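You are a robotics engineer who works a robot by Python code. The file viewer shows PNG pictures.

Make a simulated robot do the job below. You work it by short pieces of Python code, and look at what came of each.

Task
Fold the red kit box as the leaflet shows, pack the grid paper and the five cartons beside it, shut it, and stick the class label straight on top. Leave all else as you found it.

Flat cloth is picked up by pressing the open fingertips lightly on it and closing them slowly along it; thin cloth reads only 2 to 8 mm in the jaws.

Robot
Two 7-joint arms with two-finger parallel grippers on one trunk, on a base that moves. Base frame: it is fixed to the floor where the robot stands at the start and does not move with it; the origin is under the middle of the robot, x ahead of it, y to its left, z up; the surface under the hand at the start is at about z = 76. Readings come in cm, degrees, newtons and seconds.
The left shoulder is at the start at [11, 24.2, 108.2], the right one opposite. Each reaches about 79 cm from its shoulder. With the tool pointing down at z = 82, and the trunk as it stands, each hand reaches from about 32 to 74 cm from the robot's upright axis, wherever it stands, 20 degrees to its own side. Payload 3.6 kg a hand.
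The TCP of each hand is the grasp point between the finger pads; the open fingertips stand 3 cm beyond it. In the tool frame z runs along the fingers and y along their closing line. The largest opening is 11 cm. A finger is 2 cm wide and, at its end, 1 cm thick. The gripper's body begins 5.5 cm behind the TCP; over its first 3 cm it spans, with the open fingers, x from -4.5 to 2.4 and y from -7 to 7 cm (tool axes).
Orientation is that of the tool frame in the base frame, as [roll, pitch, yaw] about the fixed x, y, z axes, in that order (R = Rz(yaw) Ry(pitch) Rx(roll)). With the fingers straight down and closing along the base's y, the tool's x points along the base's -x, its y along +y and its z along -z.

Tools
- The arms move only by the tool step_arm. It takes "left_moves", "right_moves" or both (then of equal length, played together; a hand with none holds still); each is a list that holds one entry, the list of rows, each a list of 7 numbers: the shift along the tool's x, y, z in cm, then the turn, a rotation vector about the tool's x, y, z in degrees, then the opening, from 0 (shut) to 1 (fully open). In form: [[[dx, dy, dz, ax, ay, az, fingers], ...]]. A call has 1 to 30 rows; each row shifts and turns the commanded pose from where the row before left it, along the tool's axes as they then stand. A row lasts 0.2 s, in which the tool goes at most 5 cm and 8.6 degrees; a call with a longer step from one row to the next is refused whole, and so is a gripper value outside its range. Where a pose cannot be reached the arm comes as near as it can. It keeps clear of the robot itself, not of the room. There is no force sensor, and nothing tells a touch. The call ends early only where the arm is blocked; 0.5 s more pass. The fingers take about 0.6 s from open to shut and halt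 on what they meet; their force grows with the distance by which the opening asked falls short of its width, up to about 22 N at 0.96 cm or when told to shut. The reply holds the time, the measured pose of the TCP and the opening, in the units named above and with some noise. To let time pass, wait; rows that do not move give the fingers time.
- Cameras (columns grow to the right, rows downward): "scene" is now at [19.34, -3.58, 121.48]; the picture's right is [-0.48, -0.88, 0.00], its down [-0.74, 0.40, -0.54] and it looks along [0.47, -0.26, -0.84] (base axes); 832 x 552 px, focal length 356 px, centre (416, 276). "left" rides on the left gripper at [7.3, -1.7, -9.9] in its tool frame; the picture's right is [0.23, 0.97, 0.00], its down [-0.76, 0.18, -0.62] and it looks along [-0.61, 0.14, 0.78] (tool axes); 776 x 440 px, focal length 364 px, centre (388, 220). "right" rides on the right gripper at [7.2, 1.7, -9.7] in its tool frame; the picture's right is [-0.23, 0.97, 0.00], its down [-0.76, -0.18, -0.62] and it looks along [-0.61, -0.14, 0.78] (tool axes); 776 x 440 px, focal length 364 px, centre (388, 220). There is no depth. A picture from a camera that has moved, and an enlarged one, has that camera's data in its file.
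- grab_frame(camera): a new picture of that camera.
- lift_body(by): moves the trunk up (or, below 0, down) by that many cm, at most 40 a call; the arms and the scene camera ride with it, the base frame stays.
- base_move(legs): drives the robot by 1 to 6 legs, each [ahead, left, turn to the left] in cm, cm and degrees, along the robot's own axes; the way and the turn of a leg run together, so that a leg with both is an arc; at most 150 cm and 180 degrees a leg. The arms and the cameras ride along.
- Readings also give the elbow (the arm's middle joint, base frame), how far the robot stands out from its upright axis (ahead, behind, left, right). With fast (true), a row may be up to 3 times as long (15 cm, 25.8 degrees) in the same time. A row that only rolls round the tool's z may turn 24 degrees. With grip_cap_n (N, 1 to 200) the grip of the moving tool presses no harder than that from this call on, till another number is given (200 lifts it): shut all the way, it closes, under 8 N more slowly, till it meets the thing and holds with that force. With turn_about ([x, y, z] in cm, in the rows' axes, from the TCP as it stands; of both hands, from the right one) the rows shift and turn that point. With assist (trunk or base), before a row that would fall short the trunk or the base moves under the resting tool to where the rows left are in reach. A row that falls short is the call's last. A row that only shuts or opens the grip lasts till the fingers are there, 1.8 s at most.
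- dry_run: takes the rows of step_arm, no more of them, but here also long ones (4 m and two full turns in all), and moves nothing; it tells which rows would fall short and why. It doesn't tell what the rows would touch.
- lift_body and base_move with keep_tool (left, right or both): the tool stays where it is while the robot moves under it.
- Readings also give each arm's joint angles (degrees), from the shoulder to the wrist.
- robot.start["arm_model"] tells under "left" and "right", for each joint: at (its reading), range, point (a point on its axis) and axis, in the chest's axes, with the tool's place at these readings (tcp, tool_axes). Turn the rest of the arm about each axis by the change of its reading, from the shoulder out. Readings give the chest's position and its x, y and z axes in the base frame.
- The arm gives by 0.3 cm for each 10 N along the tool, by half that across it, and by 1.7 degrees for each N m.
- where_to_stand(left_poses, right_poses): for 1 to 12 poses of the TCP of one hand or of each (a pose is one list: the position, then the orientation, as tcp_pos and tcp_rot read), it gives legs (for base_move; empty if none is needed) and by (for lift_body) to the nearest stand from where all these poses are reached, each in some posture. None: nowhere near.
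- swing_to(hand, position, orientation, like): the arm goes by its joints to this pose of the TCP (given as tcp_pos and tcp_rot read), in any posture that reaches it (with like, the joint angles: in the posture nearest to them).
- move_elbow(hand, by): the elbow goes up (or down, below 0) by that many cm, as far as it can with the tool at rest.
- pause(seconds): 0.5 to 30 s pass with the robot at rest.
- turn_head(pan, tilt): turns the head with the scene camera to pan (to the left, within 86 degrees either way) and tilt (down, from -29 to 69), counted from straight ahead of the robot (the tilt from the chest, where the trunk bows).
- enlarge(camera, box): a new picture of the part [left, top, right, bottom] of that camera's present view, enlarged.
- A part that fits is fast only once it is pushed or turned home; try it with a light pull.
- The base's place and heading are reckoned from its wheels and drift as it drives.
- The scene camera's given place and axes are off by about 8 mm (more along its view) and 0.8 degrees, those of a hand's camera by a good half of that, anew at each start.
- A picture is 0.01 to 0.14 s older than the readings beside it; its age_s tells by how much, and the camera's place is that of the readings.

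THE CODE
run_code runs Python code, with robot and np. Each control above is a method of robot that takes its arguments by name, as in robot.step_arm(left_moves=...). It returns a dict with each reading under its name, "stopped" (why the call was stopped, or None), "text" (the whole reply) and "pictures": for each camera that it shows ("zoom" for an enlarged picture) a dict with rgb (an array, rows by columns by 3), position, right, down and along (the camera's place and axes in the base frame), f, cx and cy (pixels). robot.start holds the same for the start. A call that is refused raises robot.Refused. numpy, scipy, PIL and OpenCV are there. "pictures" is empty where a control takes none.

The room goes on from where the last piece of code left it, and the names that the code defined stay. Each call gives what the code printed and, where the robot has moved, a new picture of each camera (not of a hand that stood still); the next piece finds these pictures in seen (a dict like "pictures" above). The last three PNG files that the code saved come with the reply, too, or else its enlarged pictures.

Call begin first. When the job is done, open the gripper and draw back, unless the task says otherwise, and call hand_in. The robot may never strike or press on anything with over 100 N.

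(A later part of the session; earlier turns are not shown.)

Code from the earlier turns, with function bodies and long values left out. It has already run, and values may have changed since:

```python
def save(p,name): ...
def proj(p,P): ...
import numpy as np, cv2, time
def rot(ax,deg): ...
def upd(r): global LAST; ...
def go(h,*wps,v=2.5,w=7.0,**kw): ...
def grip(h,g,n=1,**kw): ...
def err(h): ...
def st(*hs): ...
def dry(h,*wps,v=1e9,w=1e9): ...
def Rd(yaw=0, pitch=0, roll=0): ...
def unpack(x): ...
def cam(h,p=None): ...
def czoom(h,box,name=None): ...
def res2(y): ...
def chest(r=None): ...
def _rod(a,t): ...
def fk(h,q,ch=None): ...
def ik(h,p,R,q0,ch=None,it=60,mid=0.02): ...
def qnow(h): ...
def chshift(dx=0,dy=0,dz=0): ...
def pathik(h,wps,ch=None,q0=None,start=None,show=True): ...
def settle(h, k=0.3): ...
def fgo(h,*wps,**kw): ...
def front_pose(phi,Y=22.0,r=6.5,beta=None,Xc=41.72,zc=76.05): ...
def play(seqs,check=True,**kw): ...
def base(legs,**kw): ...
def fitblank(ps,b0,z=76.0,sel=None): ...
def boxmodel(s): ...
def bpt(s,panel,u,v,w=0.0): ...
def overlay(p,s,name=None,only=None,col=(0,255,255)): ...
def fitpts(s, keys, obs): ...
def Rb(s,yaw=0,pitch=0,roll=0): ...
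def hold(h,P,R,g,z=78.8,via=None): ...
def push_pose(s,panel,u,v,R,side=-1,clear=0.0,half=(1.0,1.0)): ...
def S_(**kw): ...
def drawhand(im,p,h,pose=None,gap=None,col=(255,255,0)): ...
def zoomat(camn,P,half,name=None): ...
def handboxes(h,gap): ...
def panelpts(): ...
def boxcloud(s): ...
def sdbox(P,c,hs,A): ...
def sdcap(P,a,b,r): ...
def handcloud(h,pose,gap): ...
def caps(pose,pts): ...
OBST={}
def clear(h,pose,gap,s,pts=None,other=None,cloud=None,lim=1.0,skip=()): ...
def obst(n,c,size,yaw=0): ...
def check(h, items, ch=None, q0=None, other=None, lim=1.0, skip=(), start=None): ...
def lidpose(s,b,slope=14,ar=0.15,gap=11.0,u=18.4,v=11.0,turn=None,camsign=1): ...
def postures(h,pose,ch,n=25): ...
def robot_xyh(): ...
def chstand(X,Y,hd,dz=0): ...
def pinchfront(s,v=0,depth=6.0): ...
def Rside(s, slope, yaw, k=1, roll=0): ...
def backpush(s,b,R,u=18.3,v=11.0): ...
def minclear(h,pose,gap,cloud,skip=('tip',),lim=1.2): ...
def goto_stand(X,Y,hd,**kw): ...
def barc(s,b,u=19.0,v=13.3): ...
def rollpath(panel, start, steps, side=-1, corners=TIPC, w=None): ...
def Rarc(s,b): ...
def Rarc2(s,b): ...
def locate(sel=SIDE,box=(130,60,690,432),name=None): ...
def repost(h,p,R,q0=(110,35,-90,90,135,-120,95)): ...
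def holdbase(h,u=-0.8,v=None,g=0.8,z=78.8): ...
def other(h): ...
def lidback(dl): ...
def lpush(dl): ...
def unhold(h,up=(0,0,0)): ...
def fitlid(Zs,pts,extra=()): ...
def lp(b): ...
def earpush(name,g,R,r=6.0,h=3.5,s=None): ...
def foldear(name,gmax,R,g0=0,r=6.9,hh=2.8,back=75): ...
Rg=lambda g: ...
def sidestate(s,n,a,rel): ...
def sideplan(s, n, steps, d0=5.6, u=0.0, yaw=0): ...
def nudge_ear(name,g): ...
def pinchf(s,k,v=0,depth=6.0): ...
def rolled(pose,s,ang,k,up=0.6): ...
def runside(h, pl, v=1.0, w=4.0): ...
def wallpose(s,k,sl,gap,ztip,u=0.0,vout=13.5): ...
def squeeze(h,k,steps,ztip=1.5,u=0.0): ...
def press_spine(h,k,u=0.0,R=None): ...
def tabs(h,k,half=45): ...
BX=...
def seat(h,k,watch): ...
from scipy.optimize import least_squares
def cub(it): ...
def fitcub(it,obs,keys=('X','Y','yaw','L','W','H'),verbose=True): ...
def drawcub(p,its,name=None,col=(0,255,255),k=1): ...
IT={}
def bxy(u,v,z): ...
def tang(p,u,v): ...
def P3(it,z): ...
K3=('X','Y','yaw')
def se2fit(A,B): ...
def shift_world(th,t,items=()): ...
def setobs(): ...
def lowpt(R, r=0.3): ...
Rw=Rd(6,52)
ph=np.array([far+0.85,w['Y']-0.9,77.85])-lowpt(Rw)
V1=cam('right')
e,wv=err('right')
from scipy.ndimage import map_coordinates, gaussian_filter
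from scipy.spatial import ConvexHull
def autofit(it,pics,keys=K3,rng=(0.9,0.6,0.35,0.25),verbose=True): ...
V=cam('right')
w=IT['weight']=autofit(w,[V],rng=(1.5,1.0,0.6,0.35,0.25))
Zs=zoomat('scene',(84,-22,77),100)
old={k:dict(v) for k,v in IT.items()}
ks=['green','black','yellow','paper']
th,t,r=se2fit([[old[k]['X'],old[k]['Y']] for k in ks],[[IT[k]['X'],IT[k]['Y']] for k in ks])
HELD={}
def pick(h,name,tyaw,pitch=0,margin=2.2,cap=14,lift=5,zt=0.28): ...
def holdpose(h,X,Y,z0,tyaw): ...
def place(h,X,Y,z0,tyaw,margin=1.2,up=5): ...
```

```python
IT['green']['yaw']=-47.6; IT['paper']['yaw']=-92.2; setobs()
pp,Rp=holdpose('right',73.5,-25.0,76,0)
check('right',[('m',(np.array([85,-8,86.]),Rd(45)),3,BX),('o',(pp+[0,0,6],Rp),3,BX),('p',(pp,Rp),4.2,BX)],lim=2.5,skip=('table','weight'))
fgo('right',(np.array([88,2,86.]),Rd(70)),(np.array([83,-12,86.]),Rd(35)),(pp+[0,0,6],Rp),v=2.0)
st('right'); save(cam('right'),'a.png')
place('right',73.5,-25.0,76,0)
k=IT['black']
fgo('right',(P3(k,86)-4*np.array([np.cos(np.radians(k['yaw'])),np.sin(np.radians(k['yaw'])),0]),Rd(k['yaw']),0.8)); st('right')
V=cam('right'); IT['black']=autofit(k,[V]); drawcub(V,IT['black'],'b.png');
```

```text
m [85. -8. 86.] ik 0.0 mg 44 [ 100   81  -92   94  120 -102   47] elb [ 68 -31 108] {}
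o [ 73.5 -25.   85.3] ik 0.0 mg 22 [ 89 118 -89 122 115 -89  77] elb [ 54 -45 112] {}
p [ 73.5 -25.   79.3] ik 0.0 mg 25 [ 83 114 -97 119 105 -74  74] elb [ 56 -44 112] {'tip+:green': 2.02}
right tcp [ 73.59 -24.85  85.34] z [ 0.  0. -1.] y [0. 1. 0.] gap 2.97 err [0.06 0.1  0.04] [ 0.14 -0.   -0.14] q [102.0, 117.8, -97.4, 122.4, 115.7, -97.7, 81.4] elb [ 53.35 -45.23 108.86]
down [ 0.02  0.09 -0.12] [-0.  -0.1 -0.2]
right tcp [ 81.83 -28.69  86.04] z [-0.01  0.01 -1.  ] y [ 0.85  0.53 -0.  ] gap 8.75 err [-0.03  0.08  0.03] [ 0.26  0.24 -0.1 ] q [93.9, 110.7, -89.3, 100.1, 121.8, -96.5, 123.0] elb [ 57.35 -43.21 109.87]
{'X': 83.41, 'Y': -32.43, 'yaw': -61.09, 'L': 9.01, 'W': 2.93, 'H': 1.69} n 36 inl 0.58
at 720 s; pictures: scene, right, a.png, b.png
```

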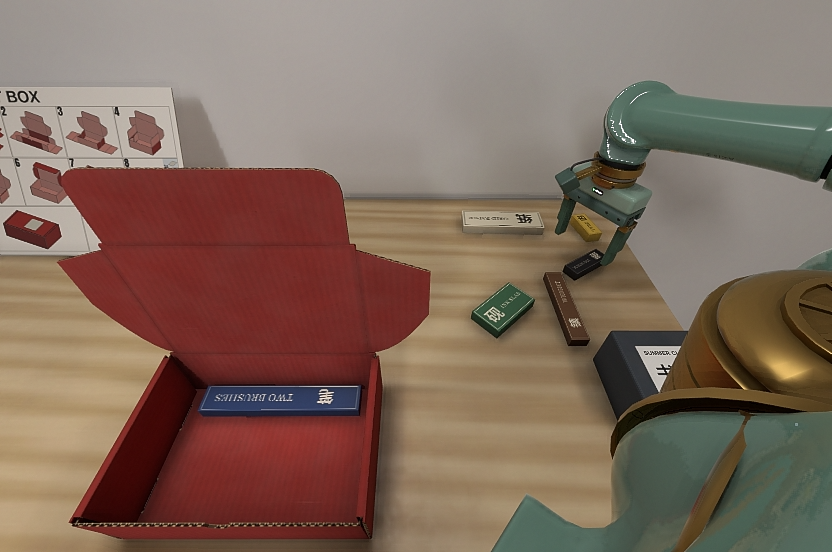

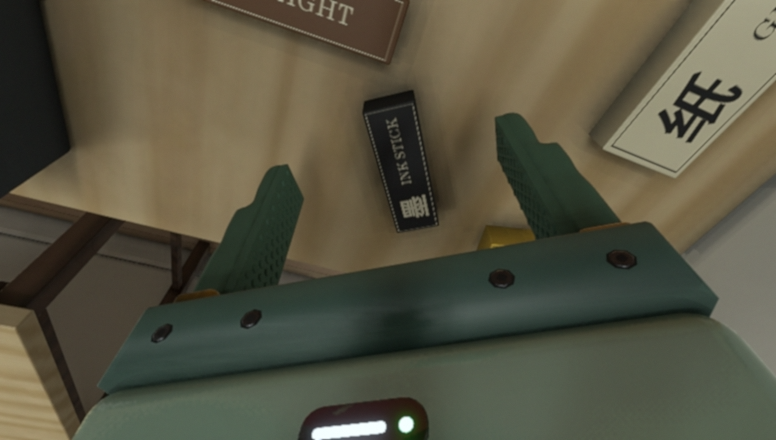

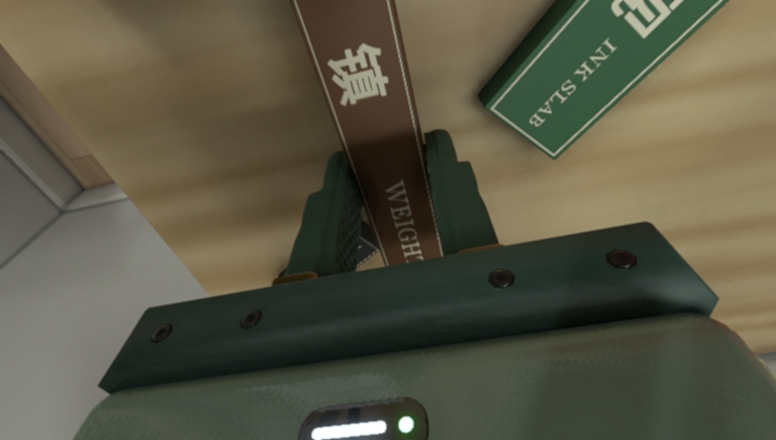

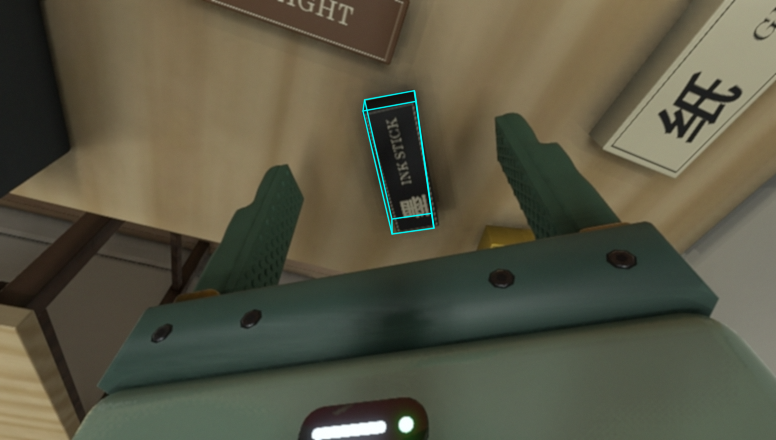

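```python
IT['black']=fitcub(IT['black'],[(V,0,(363,101)),(V,0,(414,90)),(V,1,(398,233)),(V,1,(439,225))],keys=K3)
def lookpose(h,name,tyaw,pitch=0,z=86,back=4,g=0.8):
    it=IT[name]; fgo(h,(P3(it,z)-back*np.array([np.cos(np.radians(tyaw)),np.sin(np.radians(tyaw)),0]),Rd(tyaw,pitch),g)); return cam(h)
pick('right','black',IT['black']['yaw'])
fgo('right',(np.array([76,-31.5,85.]),Rd(0)))
place('right',73.5,-31.5,76,0)
V=lookpose('right','yellow',11,0,back=5); st('right')
IT['yellow']=autofit(IT['yellow'],[V]); drawcub(V,IT['yellow'],'b.png');
```

```text
{'X': 83.54, 'Y': -32.31, 'yaw': -58.19, 'L': 9.01, 'W': 2.93, 'H': 1.69} res [0.05 0.09 0.04 0.07]
grip 2.94 [ 0.   -0.21  0.05] [-0.    0.    0.09]
lifted 2.94 [-0.09 -0.08 -0.13] [-0.05  0.08  0.09]
down [-0.01 -0.02 -0.11] [-0.1  0.  -0.1]
right tcp [ 90.54 -37.33  85.78] z [ 0.  0. -1.] y [-0.19  0.98 -0.  ] gap 8.83 err [ 0.14 -0.26 -0.15] [ 0.03 -0.14 -0.07] q [109.2, 99.9, -101.1, 64.2, 123.2, -100.9, 31.0] elb [ 61.65 -39.75 107.75]
{'X': 95.14, 'Y': -36.34, 'yaw': 10.96, 'L': 6.97, 'W': 2.98, 'H': 2.08} n 40 inl 0.97
at 735 s; pictures: scene, right, b.png
```

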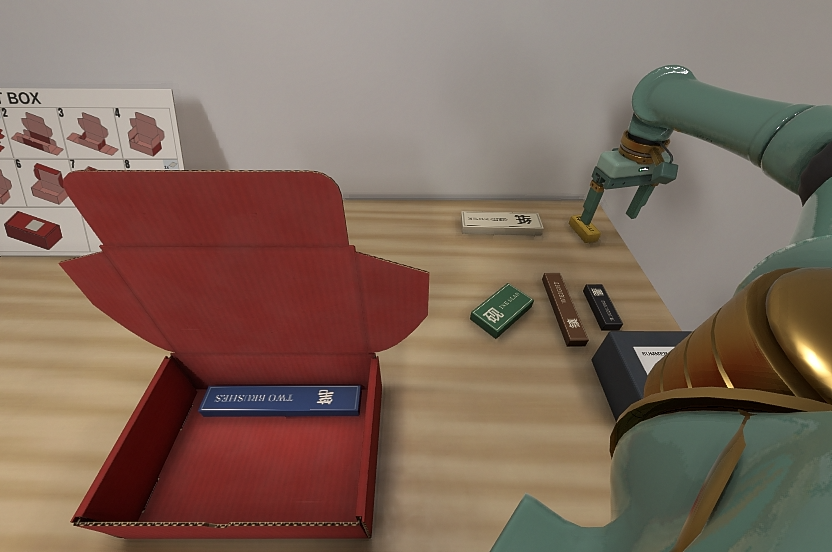

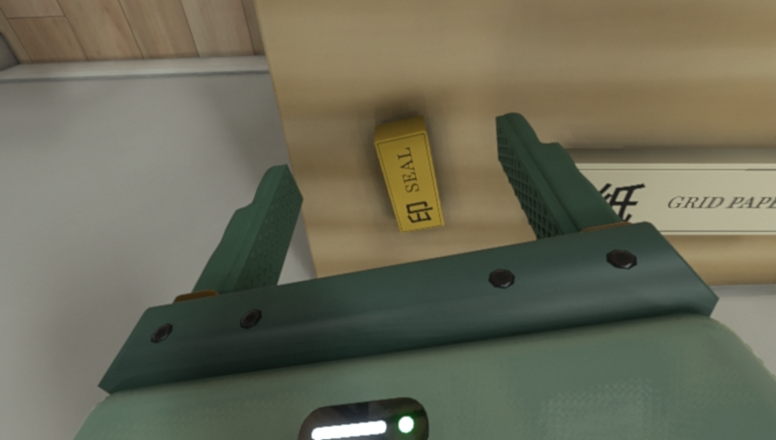

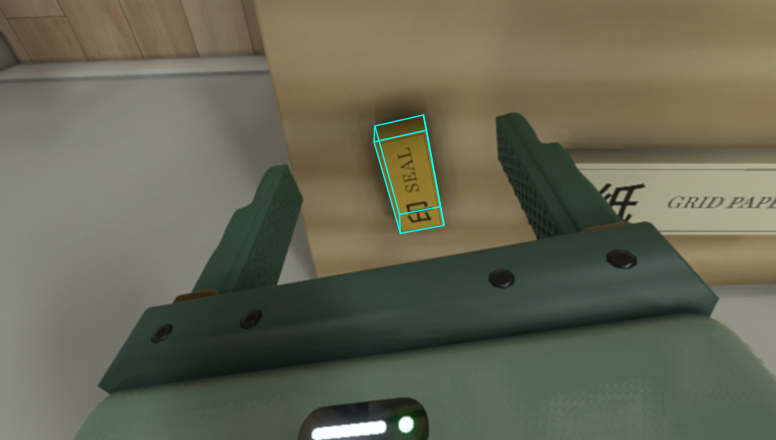

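```python
print(dry('right',(P3(IT['yellow'],83),Rd(11)),(P3(IT['yellow'],79.3),Rd(11))))
pick('right','yellow',11.0,pitch=8)
fgo('right',(np.array([78,-37.8,85.]),Rd(0,8)))
place('right',73.5,-37.8,76,0)
fgo('right',(np.array([85,-28,88.]),Rd(40),1.0))
V=lookpose('right','paper',88,0,z=86,back=6,g=1.0); st('right')
IT['paper']=autofit(IT['paper'],[V]); drawcub(V,IT['paper'],'b.png');
```

```text
every row is in reach
grip 2.97 [ 0.21  0.22 -0.03] [ 0.14 -0.18 -0.19]
lifted 2.97 [ 0.1   0.1  -0.07] [ 0.21 -0.06 -0.17]
down [0.18 0.   0.13] [-0.2  -0.   -0.03]
right tcp [ 96.82 -24.46  86.06] z [-0.01  0.   -1.  ] y [-1.    0.03  0.01] gap 11.0 err [-0.12 -0.05  0.04] [0.15 0.28 0.07] q [102.3, 78.5, -95.7, 50.3, 126.3, -101.5, -38.5] elb [ 68.89 -30.41 107.83]
{'X': 97.52, 'Y': -17.65, 'yaw': -92.69, 'L': 17.0, 'W': 5.6, 'H': 1.9} n 64 inl 0.97
at 751 s; pictures: scene, right, b.png
```

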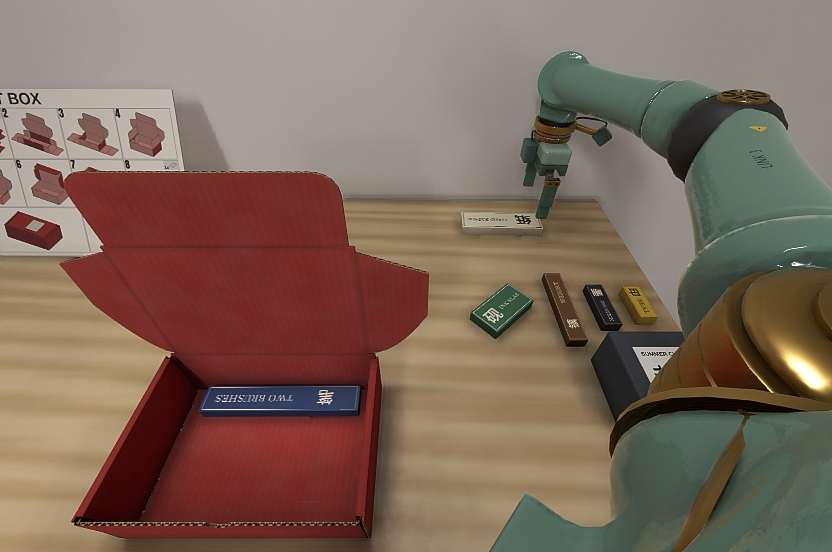

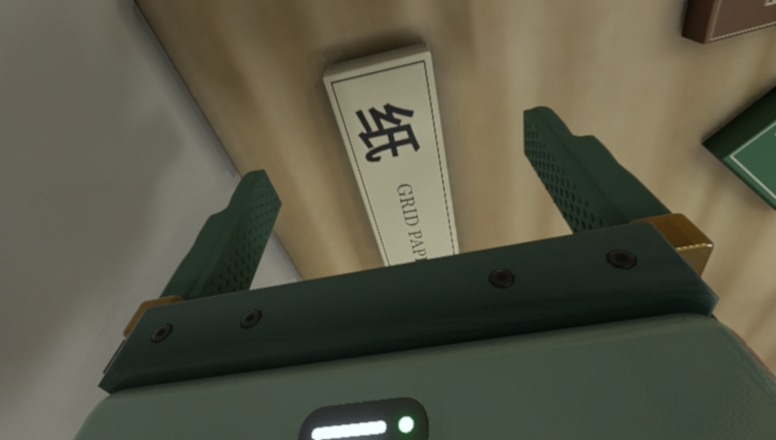

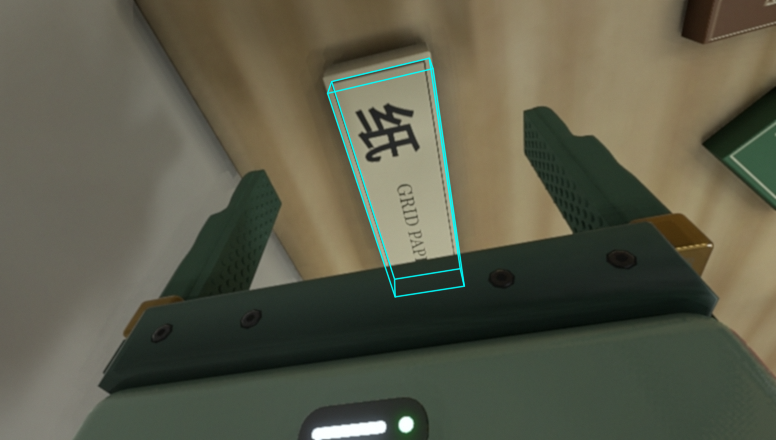

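```python
IT['paper']=fitcub(IT['paper'],[(V,1,(322,79)),(V,1,(431,53)),(V,0,(327,66)),(V,0,(426,43))],keys=('X','Y'))
IT['paper']['yaw']=-92.5
pick('right','paper',87.5,margin=2.4,lift=6)
fgo('right',(np.array([80,-18,93.]),Rd(87.5)))
for stand in [(3,3,12),(5,0,12),(4,0,18)]:
    print(stand); ch=chstand(*stand)
    its=[(k,(P3(IT[k],79.3),Rd(0 if k!='green' else -47)),5,BX) for k in ('yellow','weight','green')]+[('mid',(np.array([55,-5,91.]),Rd(0)),6,BX),('pap',(bxy(-1,0,79.6),Rb(BX,90)),7,BX),('push',(bxy(-2.5,0,79.7),Rb(BX,0)),9,BX),('L',(bxy(1,6.5,81.6),Rb(BX,0)),4.5,BX),('Lhi',(bxy(1,6.5,91),Rb(BX,0)),4.5,BX)]
    check('right',its,ch=ch,lim=2.5,skip=('table','base','green','blue','yellow','weight','black','paper','iL','pL','sL','feL','beL'))
```

```text
{'X': 97.5, 'Y': -18.45, 'yaw': -92.69, 'L': 17.0, 'W': 5.6, 'H': 1.9} res [0.04 0.05 0.08 0.04]
grip 5.51 [ 0.07 -0.2  -0.1 ] [-0.11 -0.2   0.1 ]
lifted 5.51 [ 0.19  0.03 -0.09] [-0.11 -0.2   0.1 ]
(3, 3, 12)
yellow [ 73.5 -37.8  79.3] ik 0.0 mg 33 [  87   47  -72   35  110 -100   30] elb [ 45 -34 102] {}
weight [ 73.5 -25.   79.3] ik 0.0 mg 52 [  86   44  -73   54  109 -103   53] elb [ 46 -33 101] {}
green [ 72.7 -14.3  79.3] ik 0.0 mg 55 [  88   35  -78   59  109 -103  114] elb [ 48 -28 101] {}
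mid [55. -5. 91.] ik 0.0 mg 33 [ 105   44  -88  111  128 -113  116] elb [ 47 -33 109] {'motor:dR': 1.65}
pap [49.3 18.5 79.6] ik 0.0 mg 25 [  87    2  -86   83  108 -111   38] elb [ 48 -10  99] {'rail:f': 1.94}
push [47.8 18.5 79.7] ik 0.0 mg 25 [  95    2  -96   86  111 -100  128] elb [ 48 -10 103] {}
L [51.4 25.  81.6] ik 0.0 mg 11 [  95  -12  -92   60  114 -103  117] elb [ 46  -3 103] {}
Lhi [51.4 25.  91. ] ik 0.0 mg 12 [ 105  -11  -88   63  127 -113  123] elb [ 46  -3 109] {}
(5, 0, 12)
yellow [ 73.5 -37.8  79.3] ik 0.0 mg 50 [ 88  54 -80  54 114 -98  41] elb [ 45 -40 103] {}
weight [ 73.5 -25.   79.3] ik 0.0 mg 53 [  88   46  -80   65  111 -100   61] elb [ 47 -37 102] {}
green [ 72.7 -14.3  79.3] ik 0.0 mg 52 [  91   36  -84   66  112 -100  120] elb [ 50 -31 102] {}
mid [55. -5. 91.] ik 0.0 mg 31 [ 107   40  -90  113  128 -110  121] elb [ 50 -33 110] {'motor:dR': 1.65}
pap [49.3 18.5 79.6] ik 0.0 mg 19 [  87   -4  -87   79  108 -110   40] elb [ 49 -10  99] {'rail:f': 1.94}
push [47.8 18.5 79.7] ik 0.0 mg 19 [  94   -4  -96   82  111 -100  130] elb [ 49 -10 103] {}
L [51.4 25.  81.6] ik 0.0 mg 5 [  94  -18  -91   54  113 -104  117] elb [ 46  -3 103] {}
Lhi [51.4 25.  91. ] ik 0.0 mg 5 [ 104  -18  -86   57  125 -114  124] elb [ 46  -3 109] {}
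(4, 0, 18)
yellow [ 73.5 -37.8  79.3] ik 0.0 mg 48 [ 86  63 -80  57 116 -96  39] elb [ 45 -40 104] {}
weight [ 73.5 -25.   79.3] ik 0.0 mg 52 [ 86  56 -80  69 112 -98  60] elb [ 47 -37 103] {}
green [ 72.7 -14.3  79.3] ik 0.0 mg 51 [ 90  46 -84  72 112 -99 121] elb [ 50 -32 103] {}
mid [55. -5. 91.] ik 0.0 mg 27 [ 107   50  -90  117  128 -111  122] elb [ 50 -33 109] {'motor:dR': 1.65}
pap [49.3 18.5 79.6] ik 0.0 mg 28 [  87    5  -87   86  108 -110   43] elb [ 50 -10  99] {'rail:f': 1.94}
push [47.8 18.5 79.7] ik 0.0 mg 28 [ 96   5 -97  88 111 -98 133] elb [ 51 -10 103] {}
L [51.4 25.  81.6] ik 0.0 mg 15 [  96   -8  -93   64  115 -102  122] elb [ 48  -4 104] {}
Lhi [51.4 25.  91. ] ik 0.0 mg 16 [ 106   -7  -89   66  127 -111  128] elb [ 49  -4 109] {}
at 759 s; pictures: scene, right
```

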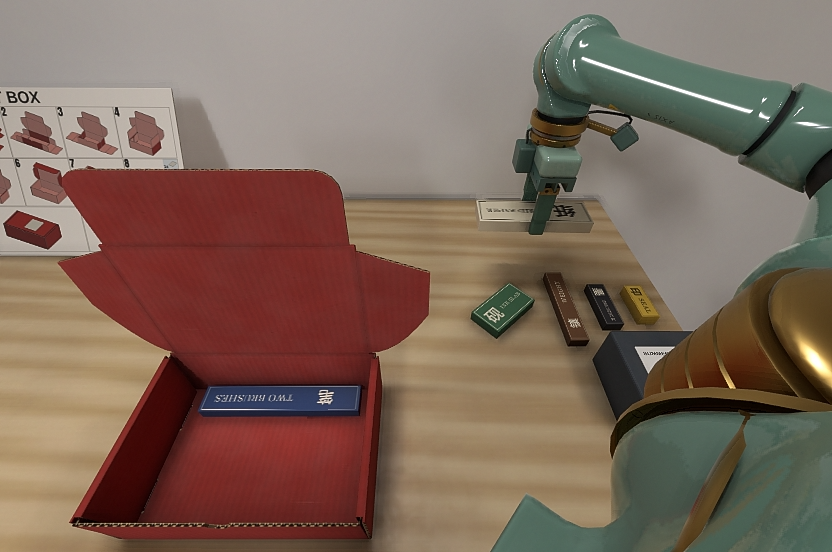

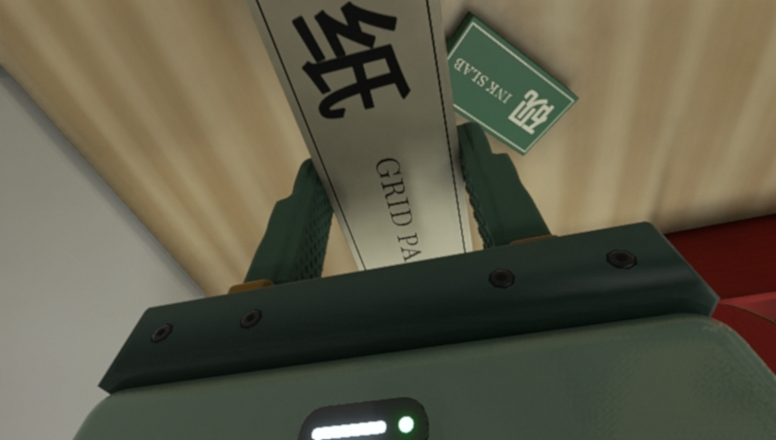

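```python
x,y,hd=robot_xyh()
goto_stand(2.5,y,19)
goto_stand(2.5,2.0,robot_xyh()[2])
upd(robot.turn_head(pan=-12,tilt=52)); st('right','left')
Zb=zoomat('scene',(51,18.5,82),150)
q=dict(Zb); q['rgb']=drawcub(Zb,IT['blue'],col=(255,255,0)); overlay(q,BX,'b.png'); save(Zb,'a.png')
Zs=zoomat('scene',(73,-25,77),100); drawcub(Zs,[IT[k] for k in ('green','weight','black','yellow')],'c.png');
```

```text
robot [ 3.1  -7.85  0.  ] 18.7
robot [1.69 2.38 0.  ] 18.6
right tcp [ 53.95 -36.63  93.04] z [-0. -0. -1.] y [-0.86  0.5  -0.  ] gap 5.51 err [-0.01 -0.    0.  ] [0. 0. 0.] q [109.8, 100.1, -87.6, 109.5, 132.7, -120.6, 9.6] elb [ 27.42 -47.47 108.32]
left tcp [12.48 55.29 95.86] z [-0. -0. -1.] y [-0.62  0.78 -0.  ] gap 11.01 err [0. 0. 0.] [0. 0. 0.] q [109.2, 116.0, -78.1, 134.8, 146.8, -129.3, 86.3] elb [-15.25  53.12 107.89]
at 766 s; pictures: scene, right, left, b.png, a.png, c.png
```

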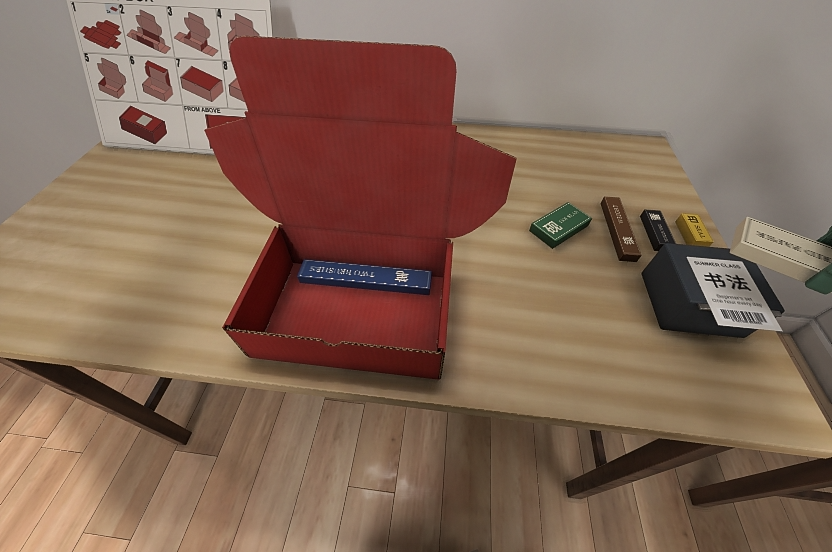

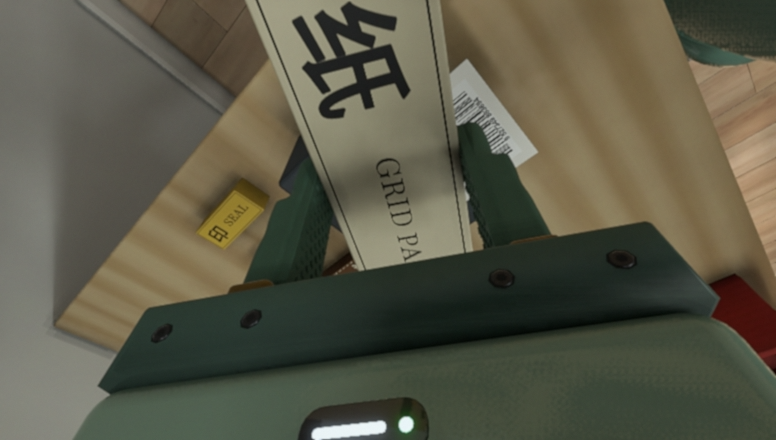

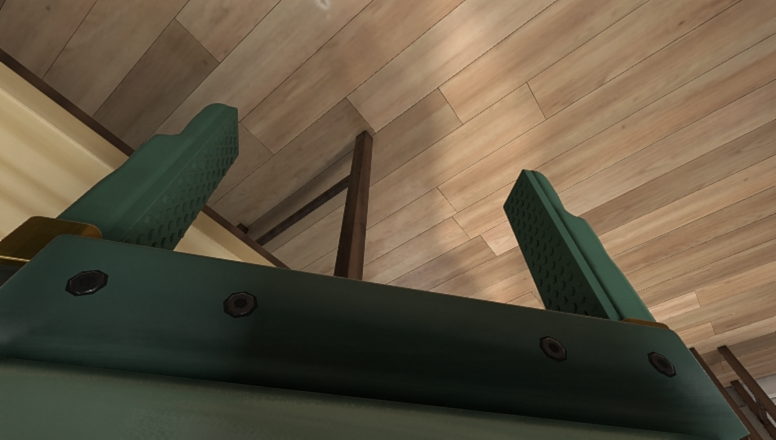

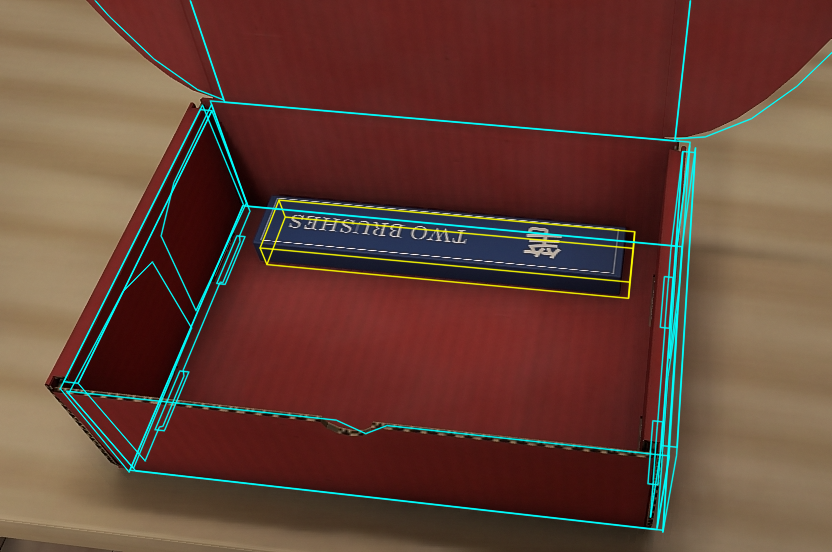

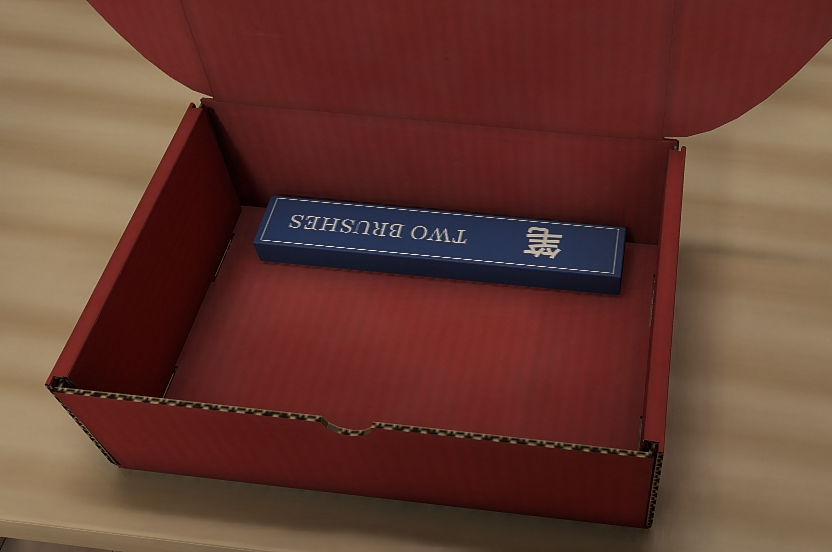

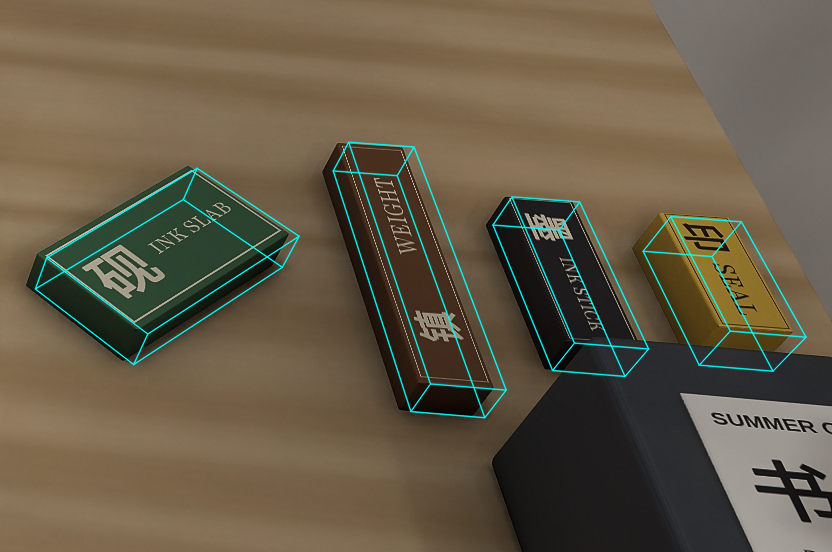

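```python
old={k:dict(v) for k,v in IT.items()}
IT['blue']=fitcub(IT['blue'],[(Zb,1,(272,194)),(Zb,1,(626,227)),(Zb,1,(621,278)),(Zb,1,(253,243)),(Zb,0,(260,262)),(Zb,0,(619,293))],keys=K3)
IT['green']=fitcub(IT['green'],[(Zs,1,(37,254)),(Zs,1,(188,165)),(Zs,1,(289,233)),(Zs,1,(138,332)),(Zs,0,(26,285)),(Zs,0,(125,361))],keys=K3)
IT['weight']=fitcub(IT['weight'],[(Zs,1,(337,142)),(Zs,1,(403,147)),(Zs,1,(493,389)),(Zs,1,(417,383)),(Zs,0,(322,172)),(Zs,0,(399,409))],keys=K3)
IT['black']=fitcub(IT['black'],[(Zs,1,(504,195)),(Zs,1,(571,200)),(Zs,0,(485,224)),(Zs,0,(544,368))],keys=K3)
IT['yellow']=fitcub(IT['yellow'],[(Zs,1,(659,212)),(Zs,1,(728,217)),(Zs,1,(793,332)),(Zs,1,(719,326)),(Zs,0,(632,247))],keys=K3)
ks=['blue','green','black','yellow','weight']
th,t,r=se2fit([[old[k]['X'],old[k]['Y']] for k in ks],[[IT[k]['X'],IT[k]['Y']] for k in ks]); print(th,t,r.round(2))
shift_world(th,t); setobs(); OBST.pop('paper')
print(BX['X'],BX['Y'],BX['yaw'])
s=fitpts(BX,['X','Y','yaw'],[(Zb,'f',-17.03,0,(348,431)),(Zb,'base',-8.55,13.0,(121,466)),(Zb,'base',-8.55,-13.0,(648,527)),(Zb,'lid',17.05,12.25,(213,97)),(Zb,'lid',17.05,-12.25,(664,137))])
print(s)
overlay(Zb,BX,'a.png');
```

```text
{'X': 56.9, 'Y': 18.99, 'yaw': -90.05, 'L': 20.99, 'W': 3.58, 'H': 1.57, 'z0': 76.27} res [0.11 0.02 0.04 0.02 0.13 0.05]
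{'X': 72.91, 'Y': -13.94, 'yaw': -47.52, 'L': 9.98, 'W': 5.54, 'H': 1.87} res [0.04 0.01 0.02 0.07 0.04 0.04]
{'X': 73.48, 'Y': -24.49, 'yaw': -179.98, 'L': 15.06, 'W': 2.94, 'H': 1.72, 'z0': 76.0} res [0.03 0.04 0.02 0.02 0.09 0.1 ]
{'X': 73.59, 'Y': -31.17, 'yaw': 0.09, 'L': 9.01, 'W': 2.93, 'H': 1.69, 'z0': 76.0} res [0.02 0.02 0.04 0.02]
{'X': 73.75, 'Y': -37.39, 'yaw': 0.41, 'L': 6.97, 'W': 2.98, 'H': 2.08, 'z0': 76.0} res [0.02 0.05 0.04 0.03 0.04]
-0.16368327243825526 [0.2  0.63] [[-0.02 -0.05]
 [-0.    0.04]
 [ 0.03  0.09]
 [-0.16  0.01]
 [ 0.15 -0.09]]
50.58892199456249 19.018527454812613 -0.4503609967587879
{'X': 50.23, 'Y': 19.12, 'yaw': -0.25} res [-0.4 -7.4  4.8  3.  -4.1  0.   0.4  5.7 -0.4  4.3]
{'X': 50.23, 'Y': 19.12, 'yaw': -0.25, 'f': 88.83, 'b': 86.72, 'lid': -0.32, 'tuck': 5.31, 'dL': -12.03, 'beL': 90, 'dR': -0.35, 'feL': 90, 'feR': 90, 'beR': 90, 'sL': 90, 'pL': 90, 'iL': 90, 'sR': 90, 'pR': 90, 'iR': 90}
at 766 s; pictures: a.png
```

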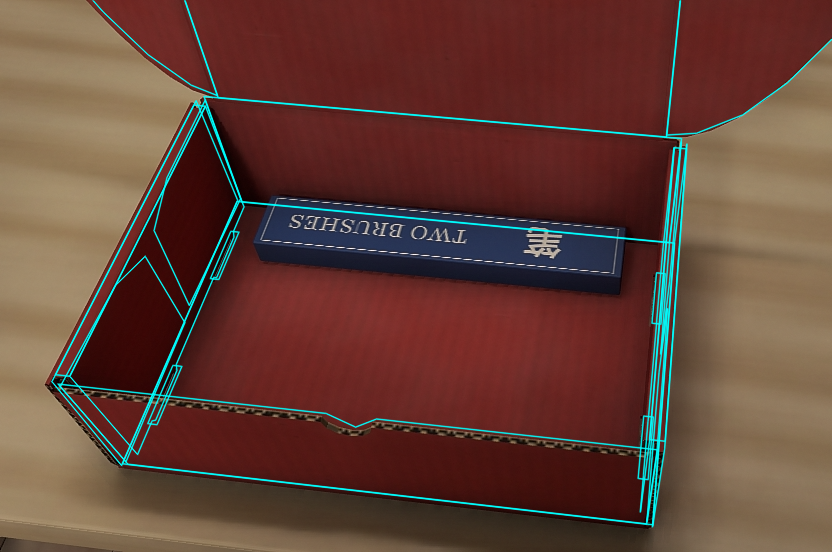

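```python
BX.update(X=50.45,Y=19.08,yaw=-0.35)
ty=90+BX['yaw']
fgo('right',(np.array([50,-15,92.]),Rd(ty)),(bxy(-1,-12,91),Rd(ty)),(bxy(-0.4,0,90),Rd(ty)),v=2.2); st('right')
c=bxy(-0.4,0,0)
place('right',c[0],c[1],76.27,ty,margin=1.1,up=3.3); st('right')
R0=Rb(BX,0)
fgo('right',(bxy(-1,0,85.5),Rd(ty)),(bxy(-1,0,85.5),R0,9/11),(bxy(-4.7,0,83),R0),v=1.5); st('right')
Z=zoomat('scene',(51,19,82),150,'a.png'); drawcub(cam('right'),[IT['paper'],IT['blue']],'b.png');
```

```text
right tcp [50.25 19.   89.98] z [ 0.  0. -1.] y [-1.    0.01 -0.  ] gap 5.51 err [ 0.14 -0.06 -0.01] [ 0.07 -0.14 -0.11] q [106.4, 10.9, -91.5, 88.4, 126.2, -107.8, 41.1] elb [ 50.13  -9.6  109.29]
down [-0.13  0.04  0.06] [ 0.1  -0.2  -0.15]
right tcp [49.71 19.11 82.78] z [ 0.  0. -1.] y [-1.    0.01 -0.  ] gap 6.71 err [-0.34  0.02 -0.07] [ 0.1  -0.2  -0.15] q [98.2, 10.3, -93.8, 87.7, 115.6, -102.2, 38.7] elb [ 50.35  -9.69 104.77]
right tcp [45.73 19.05 83.03] z [-0. -0. -1.] y [ 0.01  1.   -0.  ] gap 9.0 err [-0.01 -0.04  0.02] [-0.    0.   -0.11] q [110.7, 7.3, -108.8, 94.9, 119.6, -85.0, 129.4] elb [ 50.07  -8.06 110.94]
at 781 s; pictures: scene, right, a.png, b.png
```

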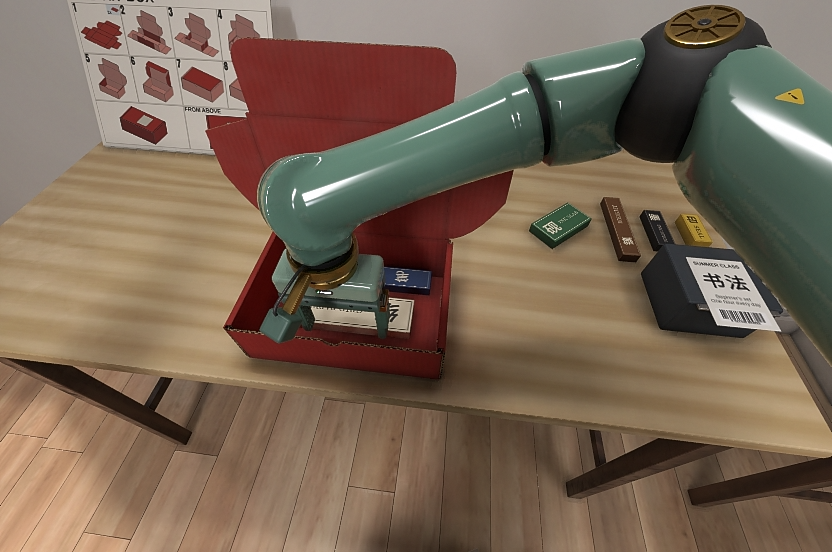

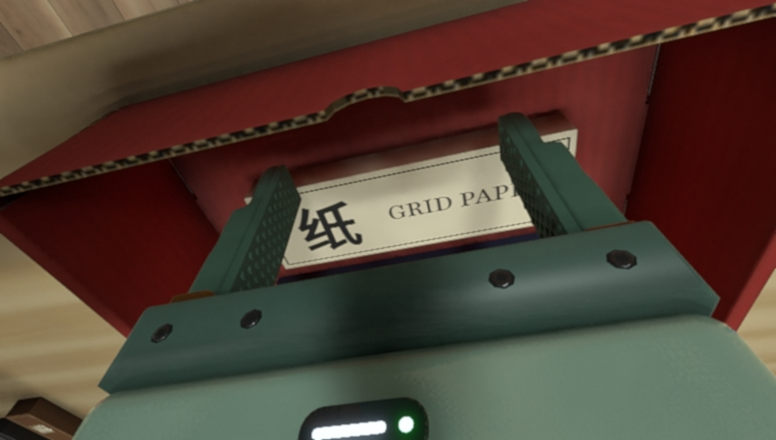

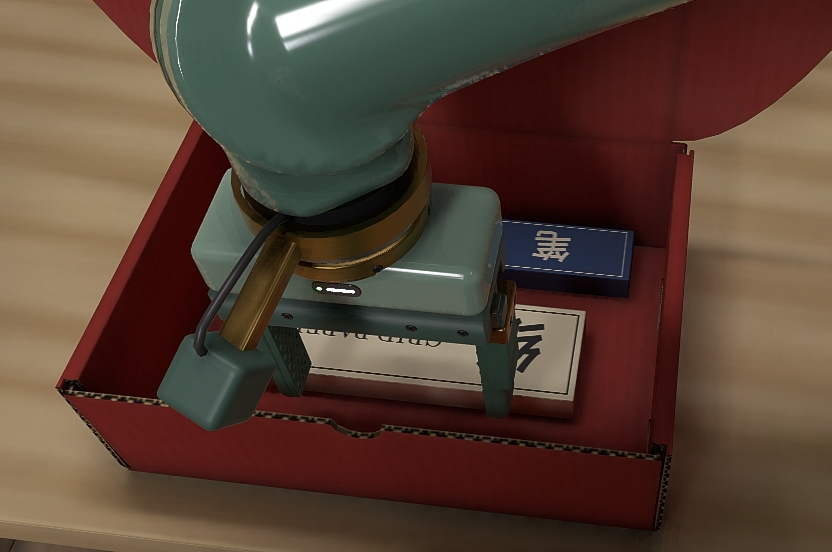

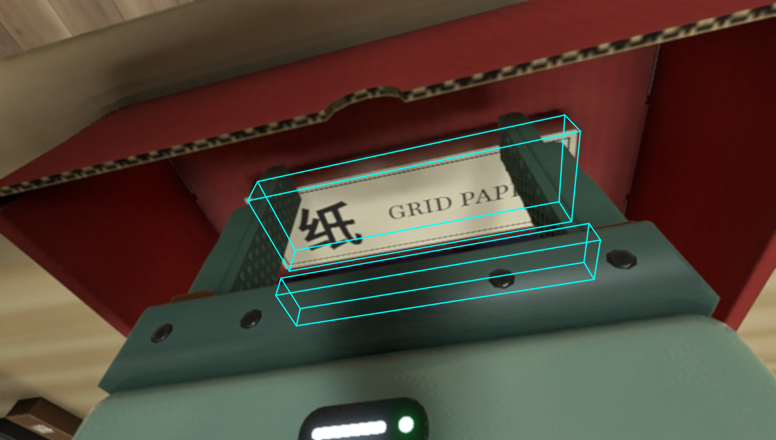

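```python
go('right',(bxy(-4.7,0,79.8),R0),v=1.0)
go('right',(bxy(-2.1,0,79.8),R0),v=0.5); st('right')
go('right',(bxy(-3,0,80),R0),(bxy(-3,0,90),R0),v=2.0)
c=bxy(1.68,0,0); IT['paper'].update(X=c[0],Y=c[1]); setobs()
fgo('right',(np.array([49,-10,92.]),R0),(np.array([58,-20,93.]),R0),(np.array([69,-24.5,92.]),R0))
V=lookpose('right','weight',0,0,z=87,back=3,g=0.8); st('right')
drawcub(V,[IT[k] for k in ('green','weight','black','yellow')],'a.png')
Z=zoomat('scene',(51,19,82),150); drawcub(Z,[IT['paper'],IT['blue']],'b.png');
```

```text
right tcp [48.18 19.07 79.75] z [-0.  0. -1.] y [ 0.01  1.   -0.  ] gap 9.0 err [-0.17 -0.02 -0.05] [ 0.    0.1  -0.05] q [105.9, 7.2, -109.8, 88.6, 116.2, -83.5, 123.7] elb [ 49.92  -8.19 108.37]
right tcp [ 70.45 -24.6   87.02] z [-0.  0. -1.] y [-0.  1.  0.] gap 8.81 err [-0.02 -0.08  0.01] [0.07 0.   0.07] q [111.9, 62.1, -106.3, 74.8, 126.0, -98.0, 60.2] elb [ 44.33 -36.48 109.9 ]
at 791 s; pictures: scene, right, a.png, b.png
```

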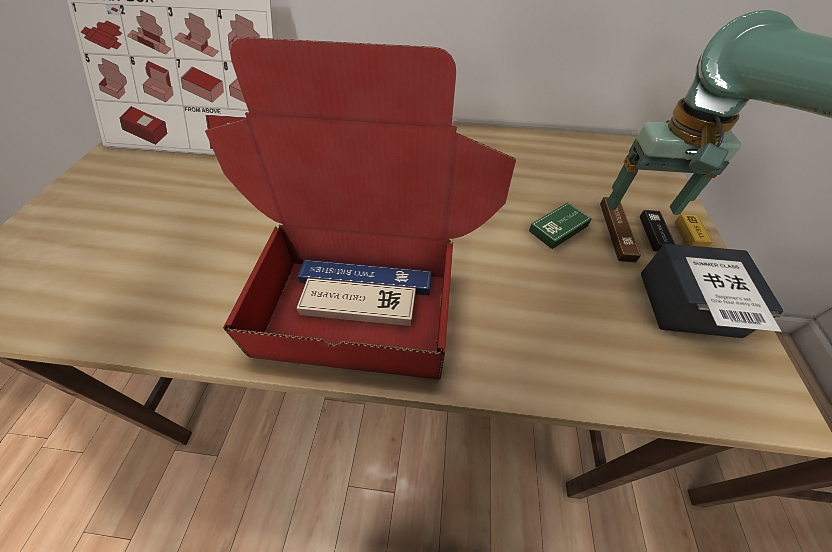

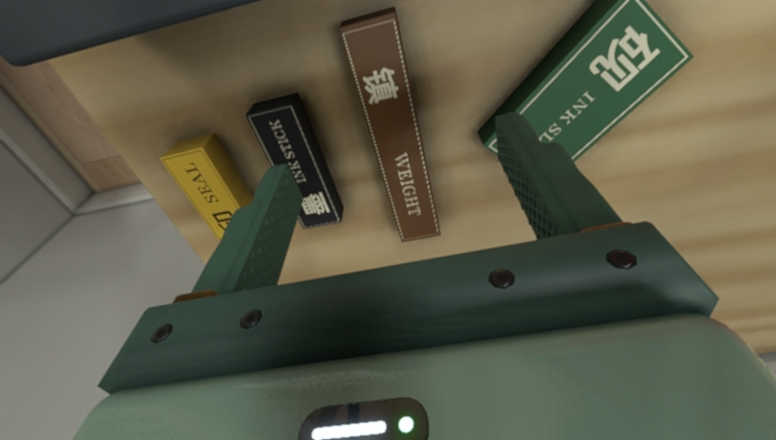

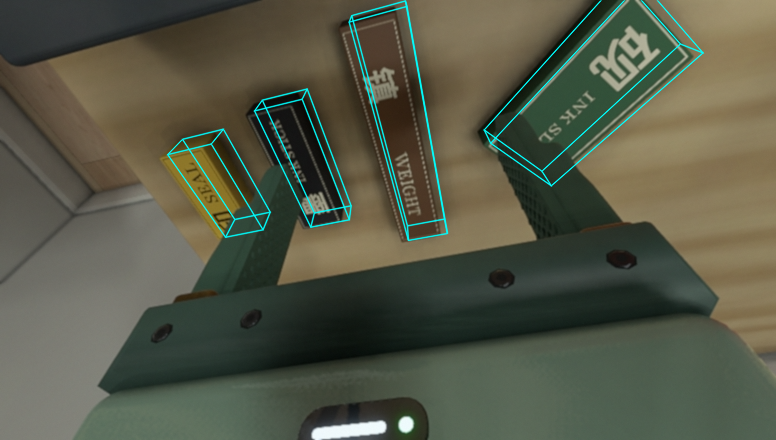

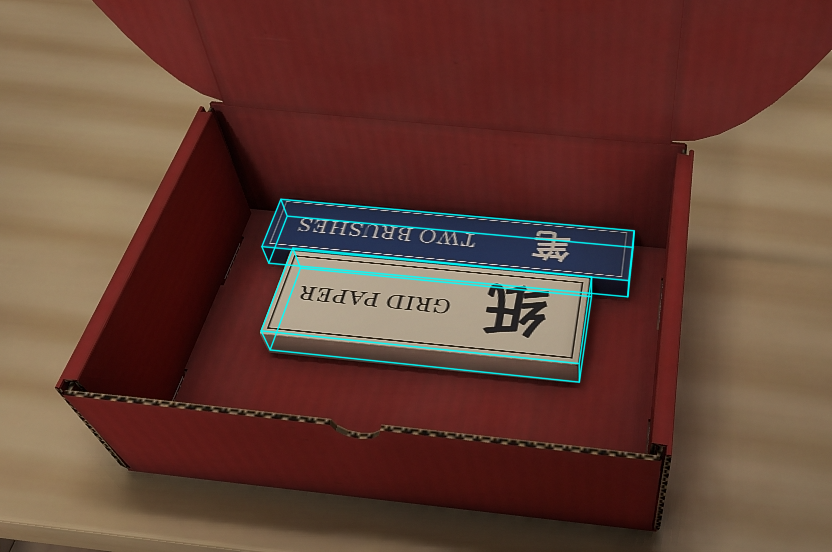

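```python
w0=dict(IT['weight'])
IT['weight']=fitcub(w0,[(V,0,(341,21)),(V,0,(395,8)),(V,1,(402,241)),(V,1,(440,236))],keys=K3)
d=[IT['weight'][a]-w0[a] for a in ('X','Y')]; print(d)
for k in ('green','black','yellow'): IT[k]['X']+=d[0]; IT[k]['Y']+=d[1]
setobs(); drawcub(V,[IT[k] for k in ('green','weight','black','yellow')],'a.png')
pick('right','weight',0.0,zt=0.5,margin=2.0,lift=12)
c=bxy(-4.4,0,0)
fgo('right',(np.array([62,-16,92.]),Rd(20)),(np.array([49,-12,92.]),Rd(ty)),(bxy(-3.5,0,91),Rd(ty)),(bxy(-4.4,0,85),Rd(ty)),v=2.2); st('right')
Z=zoomat('scene',(51,19,82),150,'b.png')
```

```text
{'X': 73.6, 'Y': -25.07, 'yaw': -179.72, 'L': 15.06, 'W': 2.94, 'H': 1.72, 'z0': 76.0} res [0.03 0.1  0.15 0.02]
[np.float64(0.12031712683949536), np.float64(-0.5821890217664105)]
grip 2.98 [-0.01 -0.2   0.01] [-0.1  0.  -0. ]
lifted 2.98 [ 0.05 -0.15  0.15] [-0.  -0.   0.1]
right tcp [45.87 19.08 84.92] z [ 0. -0. -1.] y [-1.  0. -0.] gap 2.98 err [-0.13 -0.02 -0.06] [-0.   -0.    0.17] q [108.0, 9.3, -101.9, 95.7, 120.4, -93.7, 42.7] elb [ 50.    -8.93 109.49]
at 805 s; pictures: scene, right, a.png, b.png
```

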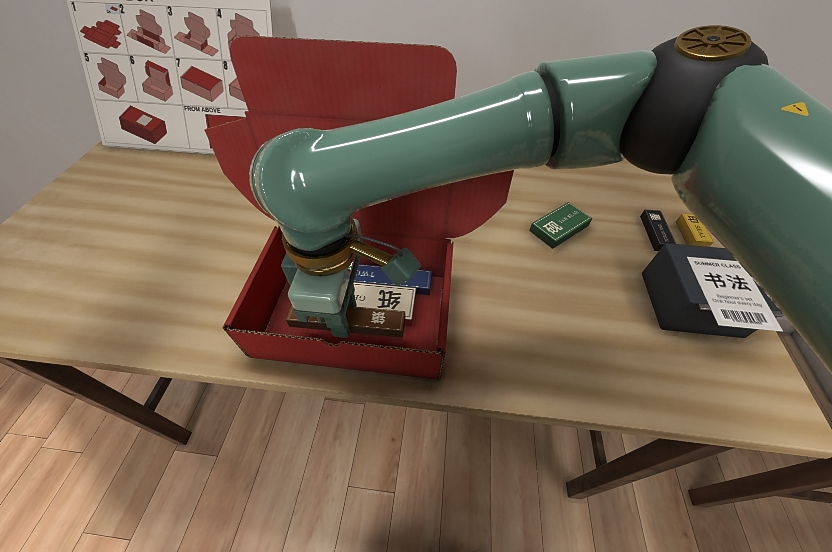

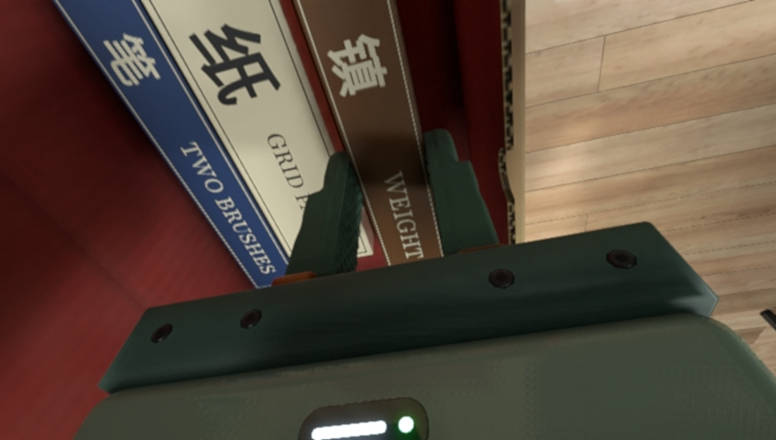

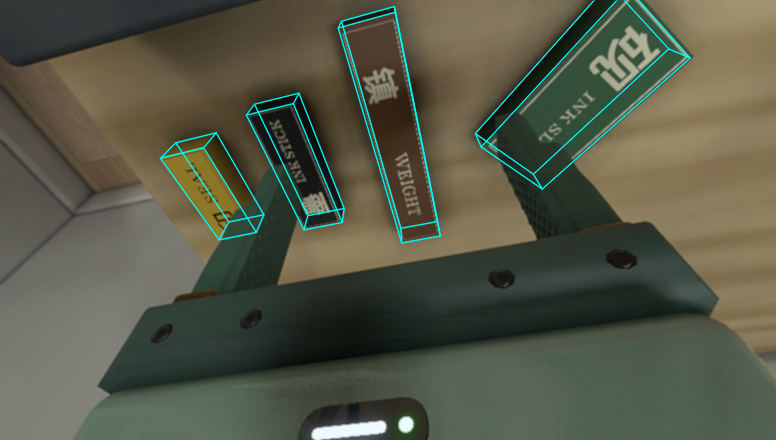

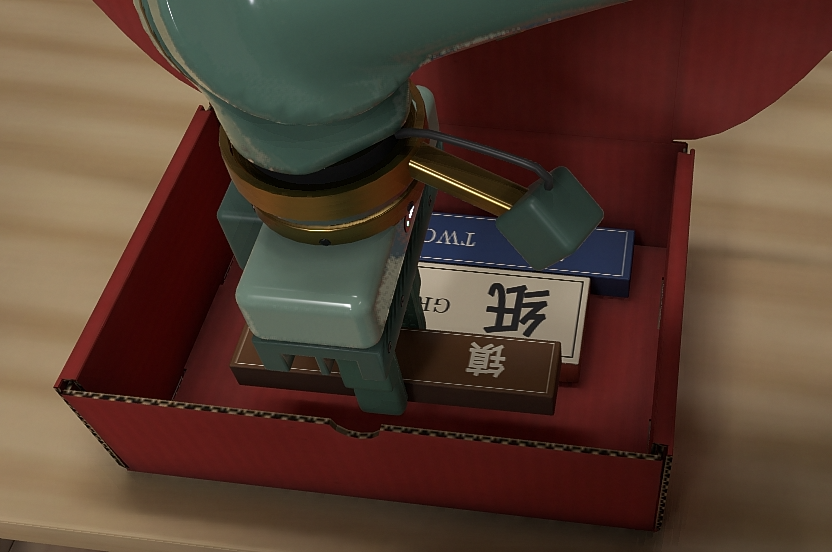

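```python
place('right',c[0],c[1],76.27,ty,margin=0.9,up=11)
fgo('right',(np.array([49,-12,92.]),Rd(60),0.8),(np.array([62,-16,92.]),Rd(0)),(np.array([70,-14,92.]),Rd(-47.5)))
g=IT['green']
check('right',[('g',(P3(g,79.3),Rd(g['yaw'])),8,BX),('g2',(P3(g,91),Rd(g['yaw'])),8,BX)],lim=2.0,skip=('table','green'))
V=lookpose('right','green',g['yaw'],0,z=86,back=1.5,g=0.9); st('right')
drawcub(V,g,'a.png'); Z=zoomat('scene',(51,19,82),150,'b.png')
```

```text
down [ 0.09  0.01 -0.02] [-0.1   0.    0.25]
g [ 73.  -14.5  79.3] ik 0.0 mg 49 [ 92  46 -89  63 115 -96 112] elb [ 48 -29 104] {}
g2 [ 73.  -14.5  91. ] ik 0.0 mg 38 [ 105   48  -88   67  126 -113  122] elb [ 48 -30 109] {}
right tcp [ 72.12 -13.65  85.8 ] z [-0.  0. -1.] y [ 0.73  0.68 -0.  ] gap 9.93 err [ 0.07 -0.16 -0.14] [0.   0.1  0.15] q [115.9, 45.9, -117.7, 70.0, 130.9, -89.2, 112.5] elb [ 48.46 -29.14 111.73]
at 817 s; pictures: scene, right, a.png, b.png
```

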